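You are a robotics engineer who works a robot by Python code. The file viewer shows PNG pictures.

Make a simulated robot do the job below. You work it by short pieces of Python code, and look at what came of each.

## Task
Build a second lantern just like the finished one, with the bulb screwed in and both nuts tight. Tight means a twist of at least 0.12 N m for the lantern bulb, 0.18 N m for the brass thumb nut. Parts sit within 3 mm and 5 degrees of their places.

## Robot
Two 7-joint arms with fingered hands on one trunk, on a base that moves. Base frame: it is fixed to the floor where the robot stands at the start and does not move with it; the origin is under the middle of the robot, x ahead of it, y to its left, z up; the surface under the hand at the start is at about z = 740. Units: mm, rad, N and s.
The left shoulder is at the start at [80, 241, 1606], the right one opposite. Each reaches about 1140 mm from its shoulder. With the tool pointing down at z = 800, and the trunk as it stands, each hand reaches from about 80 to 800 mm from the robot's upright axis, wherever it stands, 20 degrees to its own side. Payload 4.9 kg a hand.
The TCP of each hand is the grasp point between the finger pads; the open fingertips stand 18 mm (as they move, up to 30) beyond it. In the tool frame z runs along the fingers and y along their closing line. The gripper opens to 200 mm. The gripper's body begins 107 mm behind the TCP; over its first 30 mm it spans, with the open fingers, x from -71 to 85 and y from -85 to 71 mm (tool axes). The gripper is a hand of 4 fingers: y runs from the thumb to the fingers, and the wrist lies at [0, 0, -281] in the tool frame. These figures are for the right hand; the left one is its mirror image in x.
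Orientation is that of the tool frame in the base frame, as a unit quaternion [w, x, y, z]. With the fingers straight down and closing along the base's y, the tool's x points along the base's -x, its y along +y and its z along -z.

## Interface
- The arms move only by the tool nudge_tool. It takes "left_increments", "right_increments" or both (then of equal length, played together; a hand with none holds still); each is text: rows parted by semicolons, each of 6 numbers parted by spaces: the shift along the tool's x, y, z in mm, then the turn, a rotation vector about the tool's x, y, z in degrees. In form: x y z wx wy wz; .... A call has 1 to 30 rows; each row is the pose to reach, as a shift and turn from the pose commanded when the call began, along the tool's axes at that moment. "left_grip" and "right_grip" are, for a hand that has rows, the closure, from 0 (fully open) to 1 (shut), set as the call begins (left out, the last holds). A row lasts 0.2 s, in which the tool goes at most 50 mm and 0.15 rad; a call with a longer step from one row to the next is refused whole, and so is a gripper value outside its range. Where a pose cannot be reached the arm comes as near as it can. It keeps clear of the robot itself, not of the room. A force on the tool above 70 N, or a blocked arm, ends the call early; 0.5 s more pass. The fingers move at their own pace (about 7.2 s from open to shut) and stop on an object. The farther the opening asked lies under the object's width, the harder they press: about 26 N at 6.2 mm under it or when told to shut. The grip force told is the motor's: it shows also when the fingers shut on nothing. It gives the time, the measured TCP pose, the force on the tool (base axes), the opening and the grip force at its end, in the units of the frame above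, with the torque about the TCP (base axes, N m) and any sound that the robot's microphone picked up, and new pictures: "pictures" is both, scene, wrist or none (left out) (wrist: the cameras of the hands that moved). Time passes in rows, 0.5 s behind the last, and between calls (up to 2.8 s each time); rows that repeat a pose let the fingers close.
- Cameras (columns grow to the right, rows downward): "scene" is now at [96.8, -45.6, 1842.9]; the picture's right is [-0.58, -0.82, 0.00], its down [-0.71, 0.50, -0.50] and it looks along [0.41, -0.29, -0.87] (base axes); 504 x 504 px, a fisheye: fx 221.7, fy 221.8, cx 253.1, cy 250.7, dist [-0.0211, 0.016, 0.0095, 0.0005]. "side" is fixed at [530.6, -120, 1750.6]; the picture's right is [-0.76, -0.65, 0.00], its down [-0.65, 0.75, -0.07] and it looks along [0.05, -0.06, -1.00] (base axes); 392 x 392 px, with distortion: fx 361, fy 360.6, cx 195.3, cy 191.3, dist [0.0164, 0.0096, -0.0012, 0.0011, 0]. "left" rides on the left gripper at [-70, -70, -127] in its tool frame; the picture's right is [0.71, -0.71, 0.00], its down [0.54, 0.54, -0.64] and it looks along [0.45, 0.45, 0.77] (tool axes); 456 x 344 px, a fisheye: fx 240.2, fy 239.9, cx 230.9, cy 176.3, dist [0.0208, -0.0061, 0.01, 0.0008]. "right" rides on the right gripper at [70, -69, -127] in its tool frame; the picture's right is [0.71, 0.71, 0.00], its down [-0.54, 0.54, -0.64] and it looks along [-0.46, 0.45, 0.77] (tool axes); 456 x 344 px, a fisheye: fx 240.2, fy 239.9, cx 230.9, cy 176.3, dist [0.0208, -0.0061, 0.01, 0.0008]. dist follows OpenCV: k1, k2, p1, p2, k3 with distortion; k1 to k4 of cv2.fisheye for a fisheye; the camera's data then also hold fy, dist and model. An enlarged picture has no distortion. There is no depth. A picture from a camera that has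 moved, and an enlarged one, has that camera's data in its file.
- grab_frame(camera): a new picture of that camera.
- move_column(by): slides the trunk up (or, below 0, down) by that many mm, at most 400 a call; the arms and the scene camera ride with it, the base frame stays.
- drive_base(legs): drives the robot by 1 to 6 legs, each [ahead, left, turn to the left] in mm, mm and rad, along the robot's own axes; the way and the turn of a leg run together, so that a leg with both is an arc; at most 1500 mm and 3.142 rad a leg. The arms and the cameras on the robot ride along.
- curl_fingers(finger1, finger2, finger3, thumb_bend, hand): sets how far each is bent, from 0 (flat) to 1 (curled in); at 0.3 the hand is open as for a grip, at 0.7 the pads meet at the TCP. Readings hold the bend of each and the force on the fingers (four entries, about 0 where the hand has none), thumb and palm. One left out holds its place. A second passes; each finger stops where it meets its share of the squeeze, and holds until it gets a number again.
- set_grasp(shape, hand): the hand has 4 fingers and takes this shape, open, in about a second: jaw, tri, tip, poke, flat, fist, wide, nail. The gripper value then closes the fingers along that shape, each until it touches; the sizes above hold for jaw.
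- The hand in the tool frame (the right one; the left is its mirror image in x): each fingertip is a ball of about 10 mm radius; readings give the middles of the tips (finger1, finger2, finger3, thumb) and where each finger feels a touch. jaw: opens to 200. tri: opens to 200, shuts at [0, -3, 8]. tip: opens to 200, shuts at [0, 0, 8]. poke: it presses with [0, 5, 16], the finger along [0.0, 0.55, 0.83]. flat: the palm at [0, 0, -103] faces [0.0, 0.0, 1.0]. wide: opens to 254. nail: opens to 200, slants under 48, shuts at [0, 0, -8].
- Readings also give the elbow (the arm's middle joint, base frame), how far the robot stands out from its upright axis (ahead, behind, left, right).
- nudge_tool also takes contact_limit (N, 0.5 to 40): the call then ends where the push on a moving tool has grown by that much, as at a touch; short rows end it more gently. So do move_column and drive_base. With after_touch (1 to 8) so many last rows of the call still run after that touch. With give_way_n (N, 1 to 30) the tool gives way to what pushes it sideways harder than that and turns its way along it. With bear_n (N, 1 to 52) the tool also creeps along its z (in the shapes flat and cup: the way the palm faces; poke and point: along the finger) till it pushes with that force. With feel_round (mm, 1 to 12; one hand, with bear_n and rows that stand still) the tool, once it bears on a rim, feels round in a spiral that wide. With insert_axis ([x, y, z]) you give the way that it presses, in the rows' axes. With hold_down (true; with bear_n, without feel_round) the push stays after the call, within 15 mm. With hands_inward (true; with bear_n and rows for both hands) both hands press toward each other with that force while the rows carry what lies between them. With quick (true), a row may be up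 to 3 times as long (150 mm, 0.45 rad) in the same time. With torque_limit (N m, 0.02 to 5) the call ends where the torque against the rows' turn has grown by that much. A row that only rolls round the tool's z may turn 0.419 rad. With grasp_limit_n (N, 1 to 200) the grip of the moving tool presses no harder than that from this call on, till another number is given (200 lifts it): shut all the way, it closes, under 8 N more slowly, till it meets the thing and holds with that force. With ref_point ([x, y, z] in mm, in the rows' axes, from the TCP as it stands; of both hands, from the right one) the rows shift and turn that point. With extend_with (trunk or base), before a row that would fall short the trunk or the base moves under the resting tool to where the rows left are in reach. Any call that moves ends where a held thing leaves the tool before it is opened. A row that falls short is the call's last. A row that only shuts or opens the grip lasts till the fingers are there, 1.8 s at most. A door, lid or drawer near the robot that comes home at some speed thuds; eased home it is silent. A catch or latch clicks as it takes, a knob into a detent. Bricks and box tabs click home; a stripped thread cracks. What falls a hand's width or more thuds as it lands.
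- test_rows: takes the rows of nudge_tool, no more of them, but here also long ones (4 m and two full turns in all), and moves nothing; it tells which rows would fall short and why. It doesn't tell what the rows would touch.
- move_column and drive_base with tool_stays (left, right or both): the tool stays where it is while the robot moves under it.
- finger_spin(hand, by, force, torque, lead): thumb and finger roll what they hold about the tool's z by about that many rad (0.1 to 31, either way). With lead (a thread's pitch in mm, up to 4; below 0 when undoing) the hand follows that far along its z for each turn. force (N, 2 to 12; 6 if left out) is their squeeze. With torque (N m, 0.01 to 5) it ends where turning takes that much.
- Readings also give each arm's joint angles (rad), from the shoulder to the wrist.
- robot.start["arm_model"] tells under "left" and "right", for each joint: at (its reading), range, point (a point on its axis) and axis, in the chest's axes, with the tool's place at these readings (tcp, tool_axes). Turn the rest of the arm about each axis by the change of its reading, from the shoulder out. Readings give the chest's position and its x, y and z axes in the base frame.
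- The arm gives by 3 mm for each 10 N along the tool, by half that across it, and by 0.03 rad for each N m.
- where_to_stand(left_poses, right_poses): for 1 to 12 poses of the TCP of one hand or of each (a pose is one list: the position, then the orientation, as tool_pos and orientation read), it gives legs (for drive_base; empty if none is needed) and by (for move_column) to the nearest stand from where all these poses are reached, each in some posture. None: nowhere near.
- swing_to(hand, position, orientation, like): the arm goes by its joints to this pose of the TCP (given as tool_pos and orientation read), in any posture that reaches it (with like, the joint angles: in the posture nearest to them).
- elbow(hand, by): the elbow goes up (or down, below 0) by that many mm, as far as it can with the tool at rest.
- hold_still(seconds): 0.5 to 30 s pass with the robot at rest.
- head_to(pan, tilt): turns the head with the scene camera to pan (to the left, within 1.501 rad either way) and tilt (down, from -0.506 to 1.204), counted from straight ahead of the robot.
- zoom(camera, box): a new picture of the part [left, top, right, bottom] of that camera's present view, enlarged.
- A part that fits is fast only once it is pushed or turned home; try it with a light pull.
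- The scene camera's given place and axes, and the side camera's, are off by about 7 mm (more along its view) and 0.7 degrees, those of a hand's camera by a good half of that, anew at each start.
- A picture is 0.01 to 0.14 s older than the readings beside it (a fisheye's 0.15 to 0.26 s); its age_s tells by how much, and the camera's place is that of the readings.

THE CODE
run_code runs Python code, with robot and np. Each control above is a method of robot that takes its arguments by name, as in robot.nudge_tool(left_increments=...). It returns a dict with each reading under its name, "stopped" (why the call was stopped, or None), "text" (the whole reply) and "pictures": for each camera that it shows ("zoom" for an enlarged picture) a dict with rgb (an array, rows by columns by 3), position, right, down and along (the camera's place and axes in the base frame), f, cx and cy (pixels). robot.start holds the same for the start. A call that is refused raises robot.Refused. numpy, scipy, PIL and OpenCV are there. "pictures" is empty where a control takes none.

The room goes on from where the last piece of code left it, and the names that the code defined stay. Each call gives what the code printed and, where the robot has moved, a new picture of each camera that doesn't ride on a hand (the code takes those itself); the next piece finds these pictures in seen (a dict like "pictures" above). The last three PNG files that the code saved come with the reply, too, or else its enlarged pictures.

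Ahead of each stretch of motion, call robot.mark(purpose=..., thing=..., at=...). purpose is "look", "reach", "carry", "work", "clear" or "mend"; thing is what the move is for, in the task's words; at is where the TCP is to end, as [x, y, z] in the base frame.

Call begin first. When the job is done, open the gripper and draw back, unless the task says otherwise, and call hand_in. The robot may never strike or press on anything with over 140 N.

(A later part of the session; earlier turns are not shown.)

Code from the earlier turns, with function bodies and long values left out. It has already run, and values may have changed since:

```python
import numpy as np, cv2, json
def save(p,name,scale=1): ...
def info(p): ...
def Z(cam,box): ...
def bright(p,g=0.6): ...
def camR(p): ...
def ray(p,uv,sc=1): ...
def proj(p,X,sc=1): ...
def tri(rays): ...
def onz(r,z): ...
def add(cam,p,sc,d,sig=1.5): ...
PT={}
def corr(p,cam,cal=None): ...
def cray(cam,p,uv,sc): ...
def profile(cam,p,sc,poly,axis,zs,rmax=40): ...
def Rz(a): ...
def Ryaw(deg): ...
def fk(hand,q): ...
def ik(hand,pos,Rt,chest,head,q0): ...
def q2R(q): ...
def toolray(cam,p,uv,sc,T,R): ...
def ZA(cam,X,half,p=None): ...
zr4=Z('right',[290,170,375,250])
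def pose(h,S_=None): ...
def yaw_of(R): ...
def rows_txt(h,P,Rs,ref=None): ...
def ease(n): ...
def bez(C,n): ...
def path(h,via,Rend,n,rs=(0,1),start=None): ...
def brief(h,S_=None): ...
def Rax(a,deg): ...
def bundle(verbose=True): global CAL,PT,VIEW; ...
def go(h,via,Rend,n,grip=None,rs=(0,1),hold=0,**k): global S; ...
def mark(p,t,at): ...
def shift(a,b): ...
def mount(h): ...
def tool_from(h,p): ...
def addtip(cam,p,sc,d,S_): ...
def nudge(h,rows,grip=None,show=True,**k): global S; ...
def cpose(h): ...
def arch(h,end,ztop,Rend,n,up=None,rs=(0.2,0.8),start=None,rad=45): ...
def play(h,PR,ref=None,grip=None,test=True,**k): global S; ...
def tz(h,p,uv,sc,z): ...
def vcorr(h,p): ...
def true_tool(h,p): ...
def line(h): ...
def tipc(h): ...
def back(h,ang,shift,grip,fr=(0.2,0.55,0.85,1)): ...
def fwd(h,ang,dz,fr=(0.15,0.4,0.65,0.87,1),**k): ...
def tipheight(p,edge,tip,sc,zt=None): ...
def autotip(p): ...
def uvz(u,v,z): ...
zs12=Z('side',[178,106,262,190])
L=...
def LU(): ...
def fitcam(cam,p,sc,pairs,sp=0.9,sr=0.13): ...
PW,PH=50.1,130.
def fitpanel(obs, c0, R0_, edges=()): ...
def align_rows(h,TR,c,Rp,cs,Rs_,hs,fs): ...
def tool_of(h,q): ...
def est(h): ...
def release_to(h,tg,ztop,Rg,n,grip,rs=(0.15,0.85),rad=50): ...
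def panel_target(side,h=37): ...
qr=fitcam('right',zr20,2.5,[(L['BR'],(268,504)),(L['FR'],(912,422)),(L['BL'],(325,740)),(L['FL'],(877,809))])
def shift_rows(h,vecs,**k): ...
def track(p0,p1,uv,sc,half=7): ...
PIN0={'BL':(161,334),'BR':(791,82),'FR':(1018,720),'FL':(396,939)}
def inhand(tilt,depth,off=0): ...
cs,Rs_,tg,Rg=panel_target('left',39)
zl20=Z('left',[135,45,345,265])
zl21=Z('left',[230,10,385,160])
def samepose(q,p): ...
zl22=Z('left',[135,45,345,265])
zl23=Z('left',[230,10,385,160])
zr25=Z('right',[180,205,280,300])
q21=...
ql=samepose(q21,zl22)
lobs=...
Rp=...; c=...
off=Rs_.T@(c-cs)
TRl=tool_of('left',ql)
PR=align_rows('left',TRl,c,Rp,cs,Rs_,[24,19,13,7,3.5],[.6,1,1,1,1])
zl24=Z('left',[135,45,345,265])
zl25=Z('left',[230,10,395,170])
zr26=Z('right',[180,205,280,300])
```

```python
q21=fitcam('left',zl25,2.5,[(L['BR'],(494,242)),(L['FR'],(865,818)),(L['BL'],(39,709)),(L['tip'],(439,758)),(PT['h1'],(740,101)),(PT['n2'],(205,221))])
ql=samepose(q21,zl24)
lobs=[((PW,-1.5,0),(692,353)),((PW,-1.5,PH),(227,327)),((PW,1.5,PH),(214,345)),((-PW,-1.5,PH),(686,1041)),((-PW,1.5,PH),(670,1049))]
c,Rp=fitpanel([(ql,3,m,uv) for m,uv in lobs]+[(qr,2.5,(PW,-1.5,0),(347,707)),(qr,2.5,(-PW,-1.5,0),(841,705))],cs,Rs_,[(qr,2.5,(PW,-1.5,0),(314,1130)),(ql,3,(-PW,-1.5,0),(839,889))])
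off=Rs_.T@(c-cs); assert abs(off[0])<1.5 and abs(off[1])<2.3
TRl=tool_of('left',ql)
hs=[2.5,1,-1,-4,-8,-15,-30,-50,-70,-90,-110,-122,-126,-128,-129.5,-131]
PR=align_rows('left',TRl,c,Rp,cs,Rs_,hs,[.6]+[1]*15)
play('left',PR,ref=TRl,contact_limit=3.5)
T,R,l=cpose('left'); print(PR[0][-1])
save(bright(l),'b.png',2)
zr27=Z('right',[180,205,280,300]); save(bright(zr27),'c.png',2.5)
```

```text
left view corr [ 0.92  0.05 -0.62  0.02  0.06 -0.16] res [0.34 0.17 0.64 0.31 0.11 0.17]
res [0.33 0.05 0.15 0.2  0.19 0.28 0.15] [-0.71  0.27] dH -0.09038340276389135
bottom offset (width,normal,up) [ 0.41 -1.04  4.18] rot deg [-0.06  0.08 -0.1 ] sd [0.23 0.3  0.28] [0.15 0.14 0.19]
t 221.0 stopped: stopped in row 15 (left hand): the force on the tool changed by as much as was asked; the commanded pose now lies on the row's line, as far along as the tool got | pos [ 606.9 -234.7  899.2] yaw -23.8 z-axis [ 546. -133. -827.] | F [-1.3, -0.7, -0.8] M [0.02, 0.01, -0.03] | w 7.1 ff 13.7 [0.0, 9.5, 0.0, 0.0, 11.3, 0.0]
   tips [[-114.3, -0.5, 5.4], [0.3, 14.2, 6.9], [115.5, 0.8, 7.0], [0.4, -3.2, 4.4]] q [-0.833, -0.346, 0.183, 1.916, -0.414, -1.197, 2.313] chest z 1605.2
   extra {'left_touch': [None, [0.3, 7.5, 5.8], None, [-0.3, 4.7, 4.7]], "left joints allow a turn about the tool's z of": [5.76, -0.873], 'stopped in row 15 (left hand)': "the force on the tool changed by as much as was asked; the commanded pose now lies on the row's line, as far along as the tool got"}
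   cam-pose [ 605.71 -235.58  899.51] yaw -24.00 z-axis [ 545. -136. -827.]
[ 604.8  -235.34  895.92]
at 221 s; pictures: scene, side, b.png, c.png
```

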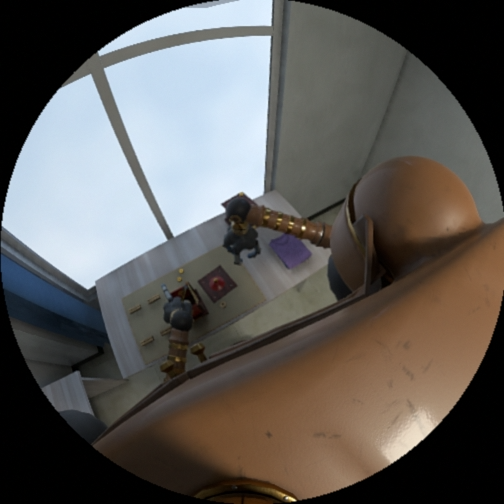

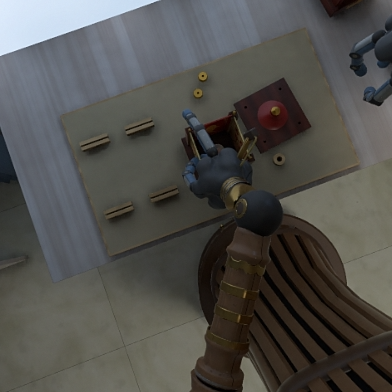

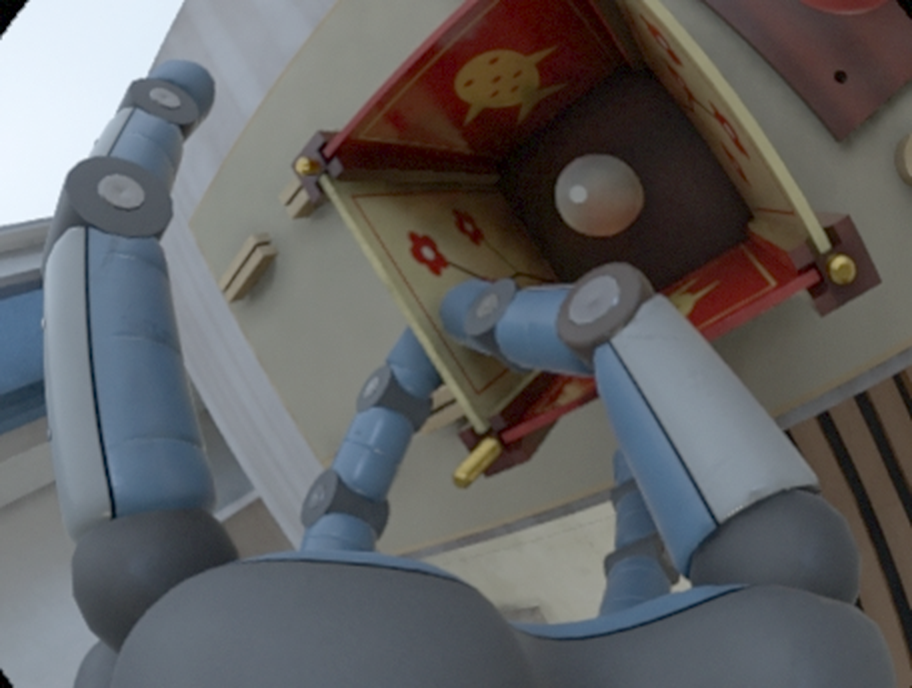

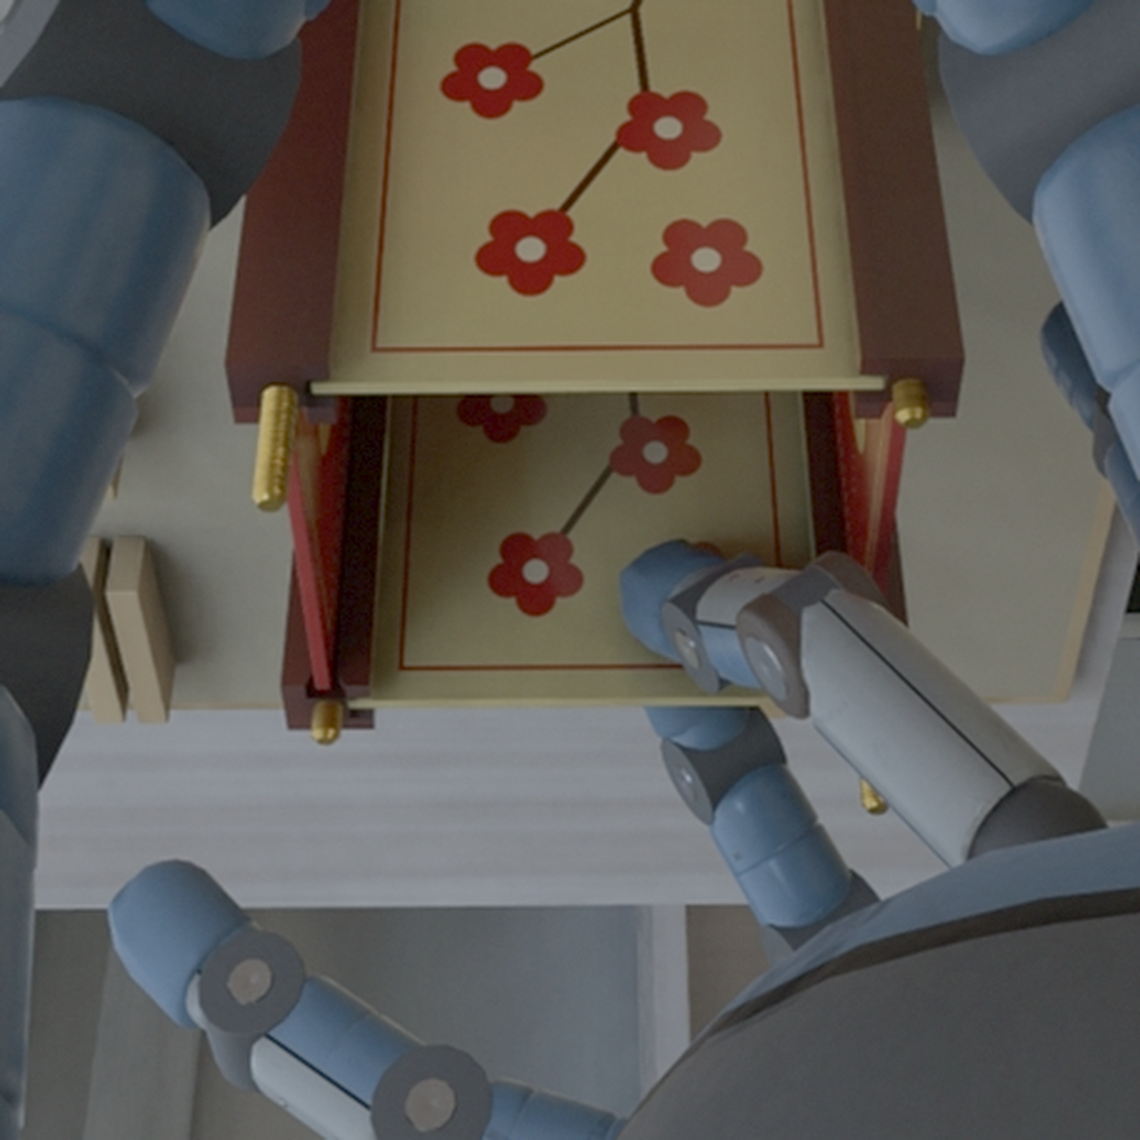

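```python
K=PT['knob'].copy()
def axis_z(cam,p,uv,sc,ax,r=0):
    o,d=ray(vcorr(cam,p),uv,sc); hd=np.linalg.norm(d[:2]); t=((ax-o)[:2]@d[:2])/hd**2-r/hd; X=o+d*t
    return round(X[2],1),round(float(np.linalg.norm((X-ax)[:2])),1)
print(K,'rim sides',axis_z('right',zr4,(572,680),2.5,K),axis_z('right',zr4,(692,657),2.5,K),'rim near',axis_z('right',zr4,(628,634),2.5,K,12),'low edge',axis_z('right',zr4,(607,588),2.5,K,12))
RC=np.mean([PT[k] for k in ('h1','h2','h3','h4')],axis=0)
du=PT['h1']+PT['h2']-PT['h3']-PT['h4']; dv=PT['h1']+PT['h4']-PT['h2']-PT['h3']
RA=(np.degrees(np.arctan2(du[1],du[0]))+np.degrees(np.arctan2(dv[1],dv[0]))-90)/2; print(RC,RA,np.linalg.norm(du)/2,np.linalg.norm(dv)/2)
refL=est('left'); refR=est('right'); n=20
tgL=uvz(650,390,985); tgR=np.array([K[0],K[1],812])
pl=arch('left',tgL,1020,Ryaw(-28.5),n,start=refL,rs=(0.25,1),rad=60)
pr=path('right',[[K[0]-15,K[1]-15,960],[K[0],K[1],900],tgR],Ryaw(RA+90),n,start=refR)
kw=dict(left_increments='0 0 0 0 0 0; '+rows_txt('left',*pl,ref=refL),right_increments='0 0 0 0 0 0; '+rows_txt('right',*pr,ref=refR))
t=robot.test_rows(**kw)['text']; print(t); assert t.startswith('every')
mark('reach','lantern roof',tgR)
S=robot.nudge_tool(**kw,left_grip=0.84); brief('left');brief('right')
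T,R,r=cpose('right')
zr28=Z('right',[140,65,325,270]); save(bright(zr28),'b.png',3); save(bright(r),'a.png',2)
zs17=Z('side',[178,106,262,190]); save(bright(zs17),'c.png',3); print({k:track(zs12,zs17,uv,3) for k,uv in PIN0.items()})
```

```text
[ 555.68 -478.05  801.27] rim sides (np.float64(792.5), 11.9) (np.float64(796.4), 11.9) rim near (np.float64(794.1), 12.2) low edge (np.float64(781.7), 12.3)
[ 555.5  -478.19  754.12] -20.503766775016974 110.34668121319827 110.33493812592863
every row is in reach
left fingertips at the last pose, as now bent (base frame): [[859.0, -23.0, 979.0], [765.0, 44.0, 978.0], [656.0, 88.0, 978.0], [757.0, 30.0, 981.0]]
right fingertips at the last pose, as now bent (base frame): [[545.0, -508.0, 804.0], [526.0, -466.0, 804.0], [567.0, -448.0, 804.0], [586.0, -489.0, 804.0]]
t 226.6 stopped: None | pos [759.4  33.  983.3] yaw -28.6 z-axis [    1.    -4. -1000.] | F [-0.4, 0.5, 0.1] M [0.0, -0.03, 0.01] | w 31.1 ff 0.1 [0.0, 0.0, 0.0, 0.0, 0.0, 0.0]
   tips [[-146.1, -0.3, -13.3], [0.0, 25.1, 7.5], [145.5, -0.3, -13.0], [0.4, -25.4, 7.8]] q [-0.45, 0.082, 0.885, 1.871, -0.063, -1.92, 1.063] chest z 1606.5
   extra {'right_touch': [None, None, None, [4.8, -29.5, 16.7]], "left joints allow a turn about the tool's z of": [4.014, -3.316], "right joints allow a turn about the tool's z of": [5.934, -1.222]}
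t 226.6 stopped: None | pos [ 558.6 -479.9  819.5] yaw 69.2 z-axis [   21.   -17. -1000.] | F [0.9, -5.2, 22.4] M [-0.41, -0.6, -0.14] | w 44.9 ff 0.0 [0.1, 0.0, 0.1, 0.0, 22.3, 0.1]
   tips [[31.5, 0.1, 7.8], [-0.4, 32.3, 7.4], [-31.9, 0.6, 7.8], [-0.7, -27.8, 6.5]] q [0.827, 0.737, -1.948, 1.468, 0.693, -1.229, -2.258] chest z 1606.5
   extra {'right_touch': [None, None, None, [4.8, -29.5, 16.7]], "left joints allow a turn about the tool's z of": [4.014, -3.316], "right joints allow a turn about the tool's z of": [5.934, -1.222]}
   cam-pose [ 556.33 -479.38  818.91] yaw 69.42 z-axis [   24.   -14. -1000.]
{'BL': ((161, 334), 0.99), 'BR': ((791, 82), 0.98), 'FR': ((1018, 721), 0.88), 'FL': ((396, 939), 0.84)}
at 227 s; pictures: scene, side, b.png, a.png, c.png
```

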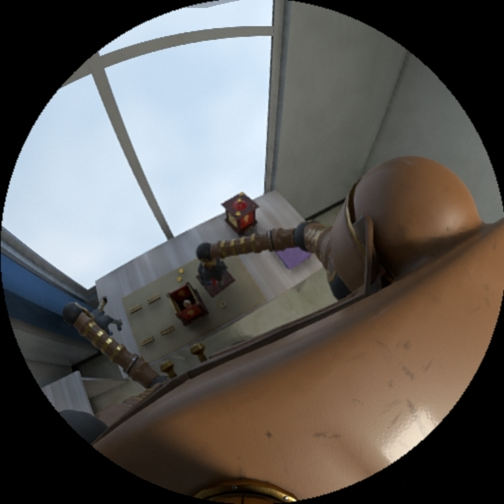

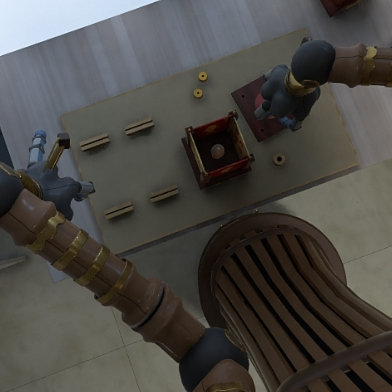

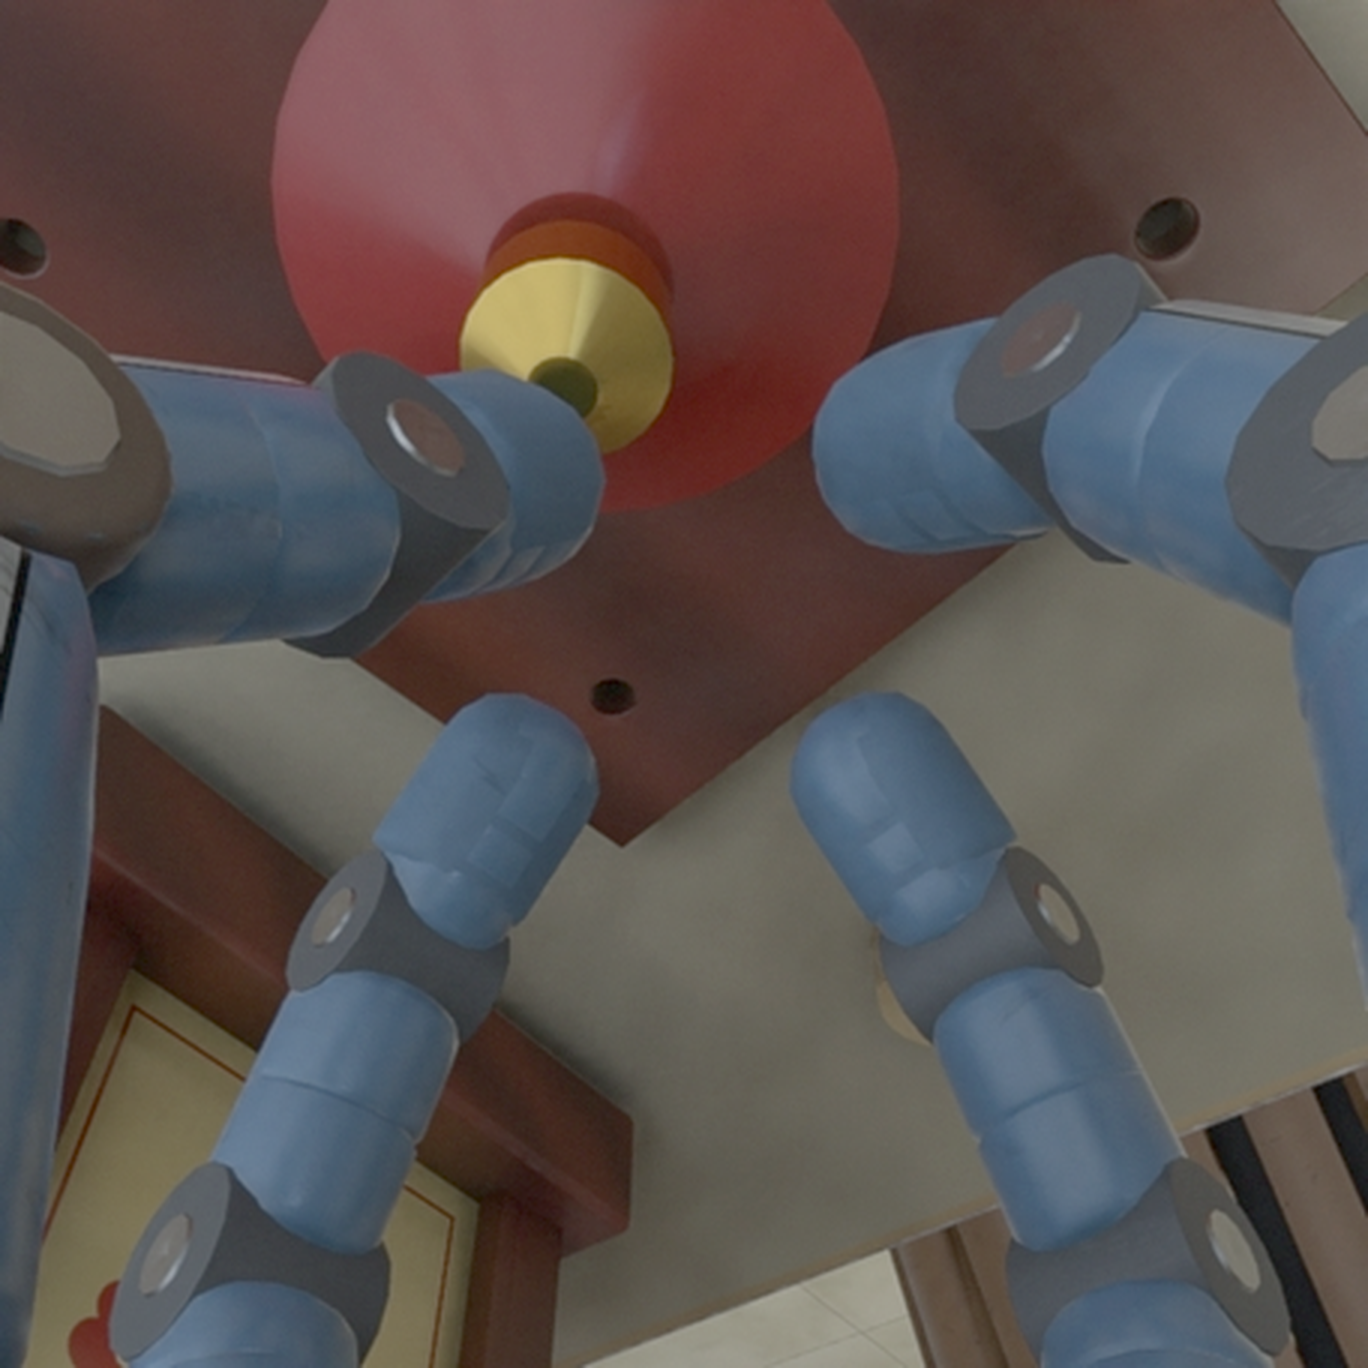

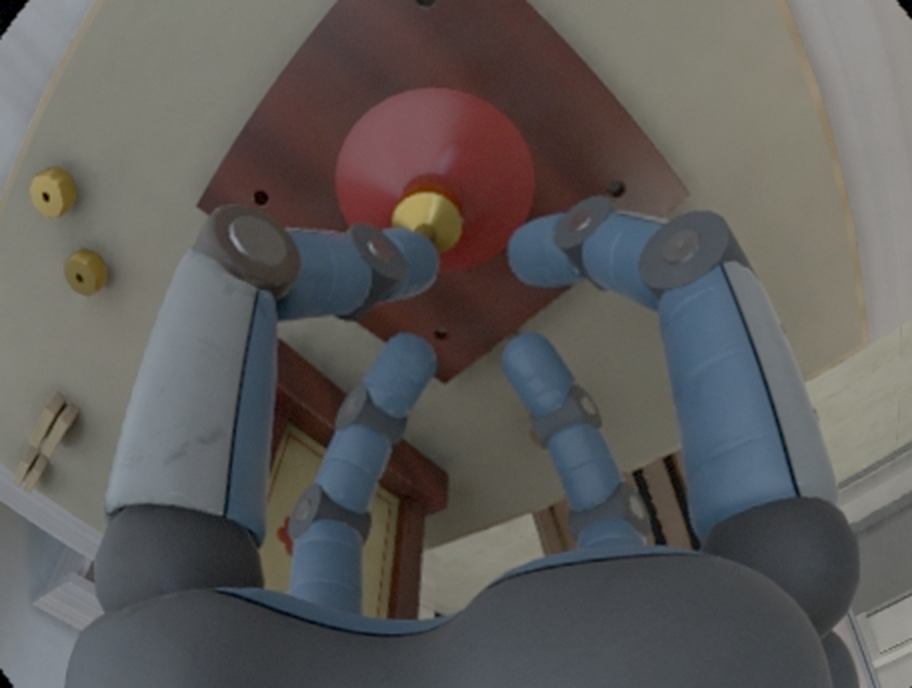

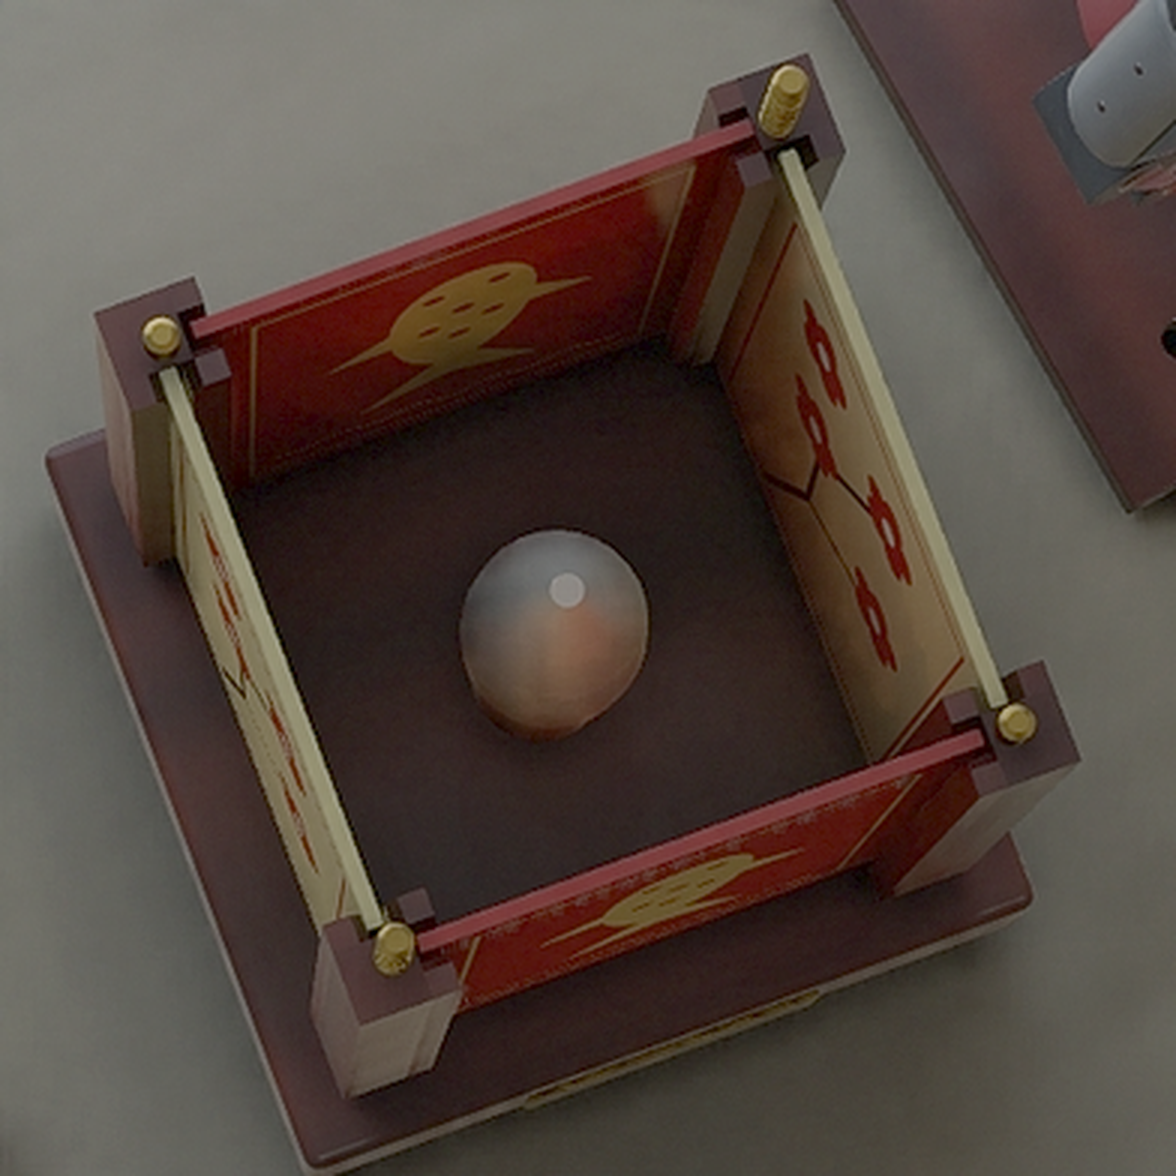

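```python
zs18=Z('side',[222,66,320,164]); save(bright(zs18),'a.png',3)
zr29=Z('right',[0,0,240,160]); save(bright(zr29),'b.png',2.5)
```

```text
at 227 s; pictures: a.png, b.png
```

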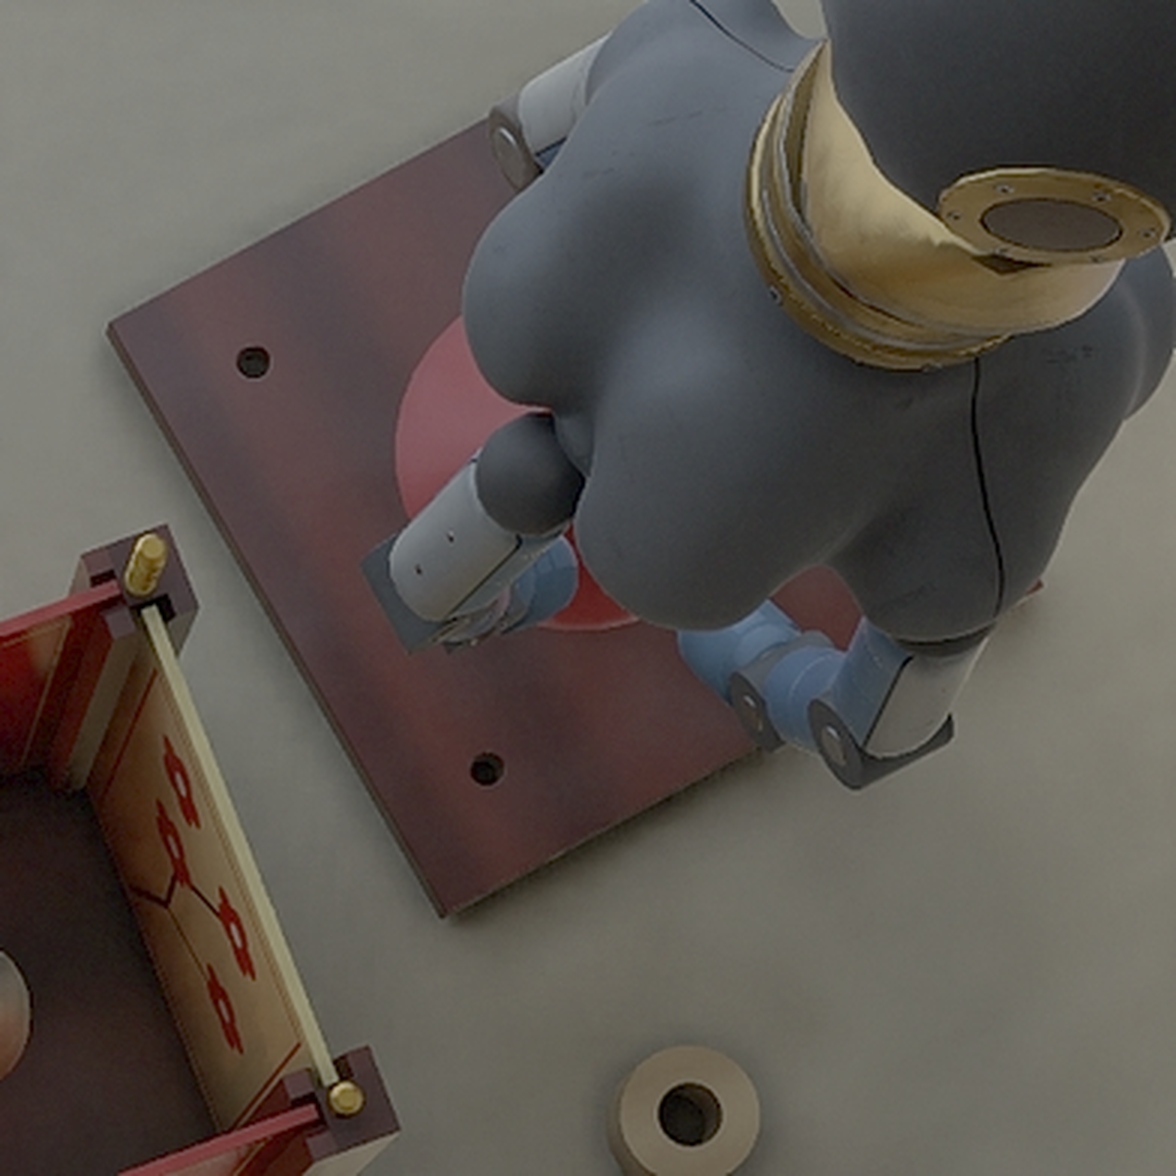

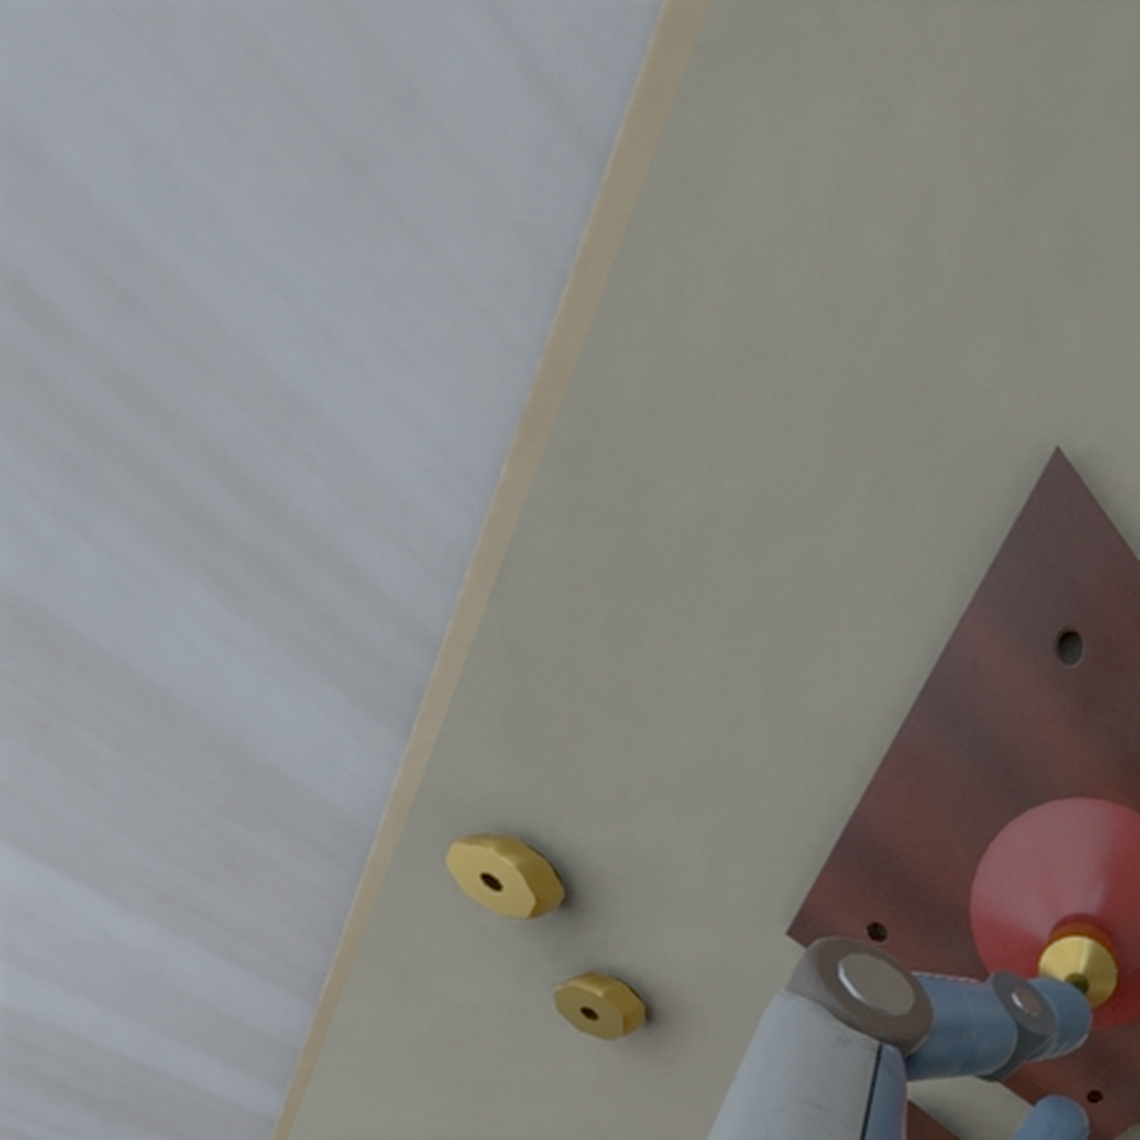

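```python
zr_=PT['h1'][2]
h1n=onz(cray('side',zs18,(253,362),3),zr_); h4n=onz(cray('side',zs18,(487,770),3),zr_)
r1n=onz(cray('side',zs18,(108,323),3),zr_); r4n=onz(cray('side',zs18,(447,915),3),zr_)
d=h1n-h4n+r1n-r4n; RA=np.degrees(np.arctan2(d[1],d[0])); rv=np.array([-np.sin(np.radians(RA)),np.cos(np.radians(RA)),0])
RC=(h1n+h4n)/2-55.15*rv; print(RC,RA,(r1n+r4n)/2-80.1*rv)
ref=(tgR,pr[1][-1])
tg=np.array([RC[0],RC[1],830.])
mark('mend','lantern roof',tg)
P=[tgR+[0,0,z] for z in (6,15,22)]+[tgR*(1-f)+tg*f for f in (.2,.55,.85,1)]
for i,z in zip(range(3,7),(837,837,834,830)): P[i][2]=z
play('right',(P,[ref[1]]*4+[Ryaw(RA+90)]*3),ref=ref)
T,R,r=cpose('right')
zr30=Z('right',[120,55,345,270]); save(bright(zr30),'b.png',3)
zs19=Z('side',[222,66,320,164]); save(bright(zs19),'a.png',2); print(track(zs18,zs19,(253,362),3),track(zs18,zs19,(487,770),3))
```

```text
[ 581.61 -497.7   754.1 ] -19.899752327230583 [ 581.34 -497.48  754.1 ]
t 228.4 stopped: None | pos [ 580.7 -495.6  829.4] yaw 70.0 z-axis [    0.     0. -1000.] | F [0.0, 0.0, -0.7] M [-0.02, 0.02, 0.0] | w 44.3 ff 0.1 [0.0, 0.0, 0.1, 0.1, 0.0, 0.0]
   tips [[31.5, 0.1, 7.8], [-0.4, 32.3, 7.4], [-31.9, 0.6, 7.8], [-0.4, -31.6, 7.6]] q [0.768, 0.768, -1.881, 1.41, 0.77, -1.239, -2.323] chest z 1605.7
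   extra {"right joints allow a turn about the tool's z of": [5.934, -1.047]}
   cam-pose [ 580.04 -495.62  828.8 ] yaw 70.16 z-axis [   -1.    -0. -1000.]
((253, 362), 1.0) ((487, 770), 0.99)
at 228 s; pictures: scene, side, b.png, a.png
```

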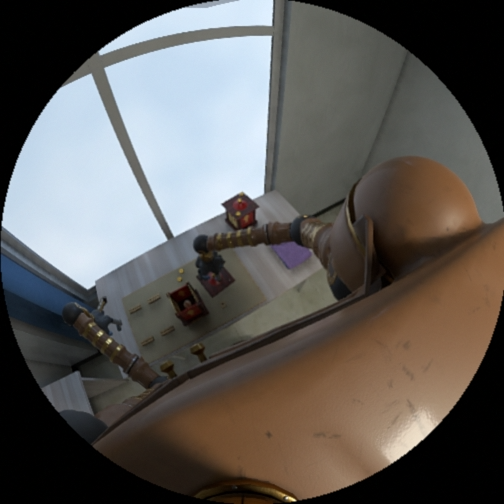

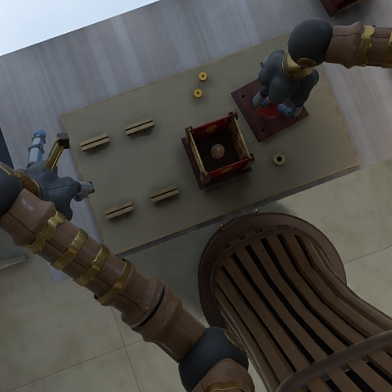

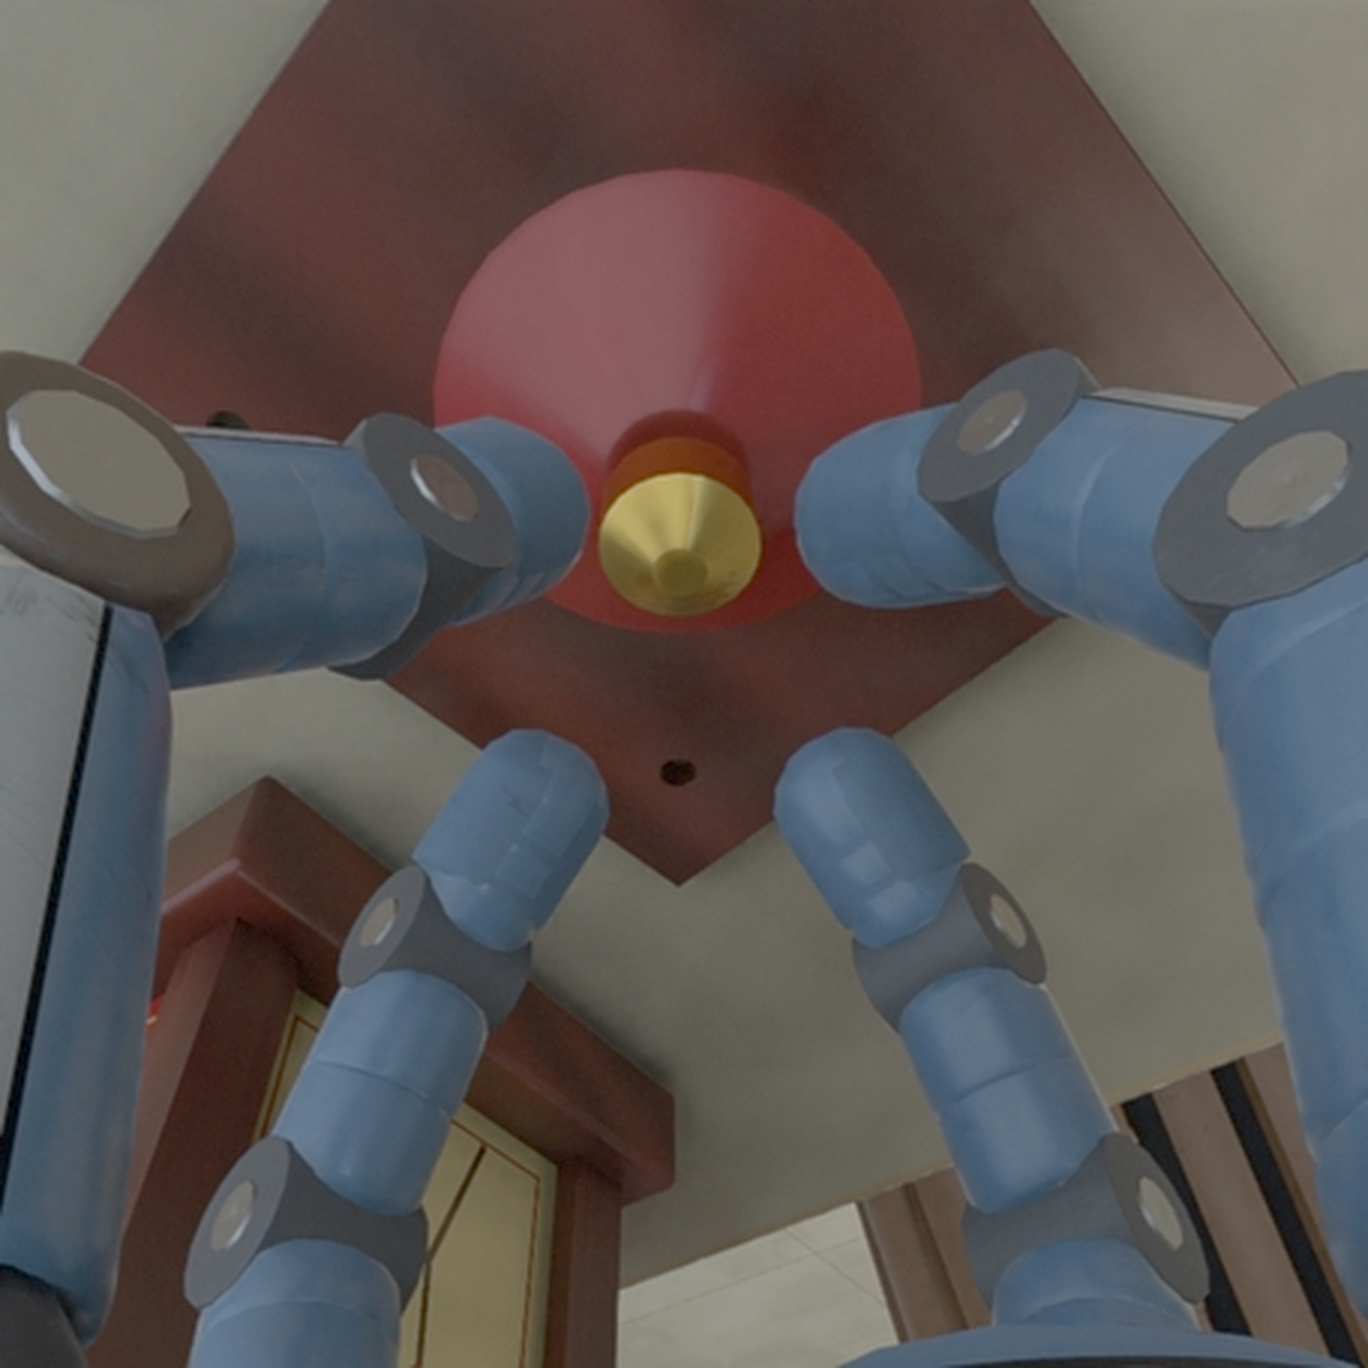

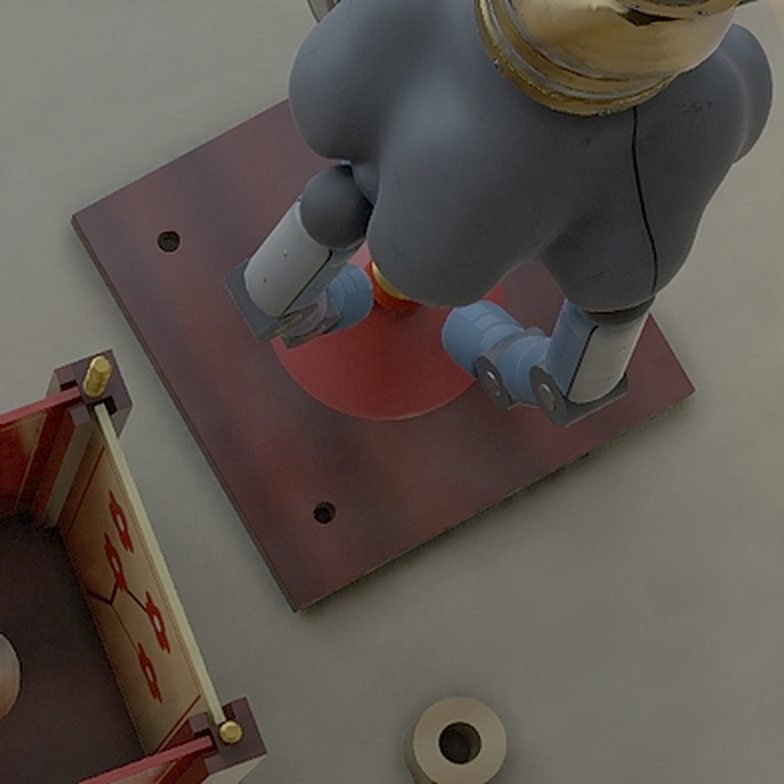

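```python
KN=np.array([RC[0]-0.1,RC[1]+0.1,K[2]])
q_=fitcam('right',zr30,3,[(KN,(681,572)),(h4n,(678,772)),(r4n,(679,886))]); ref=tool_of('right',q_); print(ref[0],ref[1].T@(KN-ref[0]))
tg=np.array([KN[0],KN[1],795.5])-Ryaw(RA+90)@[0.3,0.5,0]
mark('reach','lantern roof',tg)
play('right',path('right',[[tg[0],tg[1],820],tg],Ryaw(RA+90),6,start=ref),ref=ref,contact_limit=5)
assert not S['stopped']
nudge('right',[[0]*6],grip=1,grasp_limit_n=16)
T,R,r=cpose('right')
zr31=Z('right',[120,55,345,270]); save(bright(zr31),'b.png',3); save(bright(r),'a.png',2)
```

```text
right view corr [ 0.96  1.05 -0.25 -0.13  0.04  0.03] res [0.11 0.15 0.24]
[ 578.69 -495.24  829.89] [ 1.27 -3.53 28.61]
t 230.4 stopped: None | pos [ 584.3 -498.7  795.7] yaw 70.0 z-axis [    1.    -2. -1000.] | F [-0.8, 0.1, 0.2] M [-0.02, -0.03, 0.01] | w 44.3 ff 0.1 [0.0, 0.0, 0.0, 0.0, 0.1, 0.1]
   tips [[31.5, 0.1, 7.8], [-0.4, 32.3, 7.4], [-31.9, 0.6, 7.8], [-0.4, -31.6, 7.6]] q [0.719, 0.738, -1.864, 1.295, 0.768, -1.169, -2.36] chest z 1605.7
   extra {"right joints allow a turn about the tool's z of": [5.934, -1.047]}
t 232.2 stopped: None | pos [ 584.2 -498.7  795.3] yaw 70.0 z-axis [    1.    -2. -1000.] | F [0.3, -0.4, 0.3] M [0.0, 0.06, 0.0] | w 19.2 ff 10.8 [10.7, 11.3, 9.7, 0.1, 9.1, 0.0]
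   tips [[18.3, -0.7, 8.3], [-0.3, 20.8, 7.4], [-19.6, 0.5, 7.8], [-0.1, -17.8, 6.9]] q [0.719, 0.738, -1.864, 1.295, 0.77, -1.169, -2.36] chest z 1605.7
   extra {'left_mean force': [-0.17, -0.14, -0.09], 'right_mean force': [-0.07, -0.14, 0.25], 'right_touch': [[12.1, 0.5, 8.0], [-0.6, 13.3, 8.2], [-11.8, 0.9, 7.6], [0.1, -9.6, 6.7]], "right joints allow a turn about the tool's z of": [5.934, -1.047]}
   cam-pose [ 584.11 -497.19  796.04] yaw 70.09 z-axis [   -0.     0. -1000.]
at 232 s; pictures: scene, side, b.png, a.png
```

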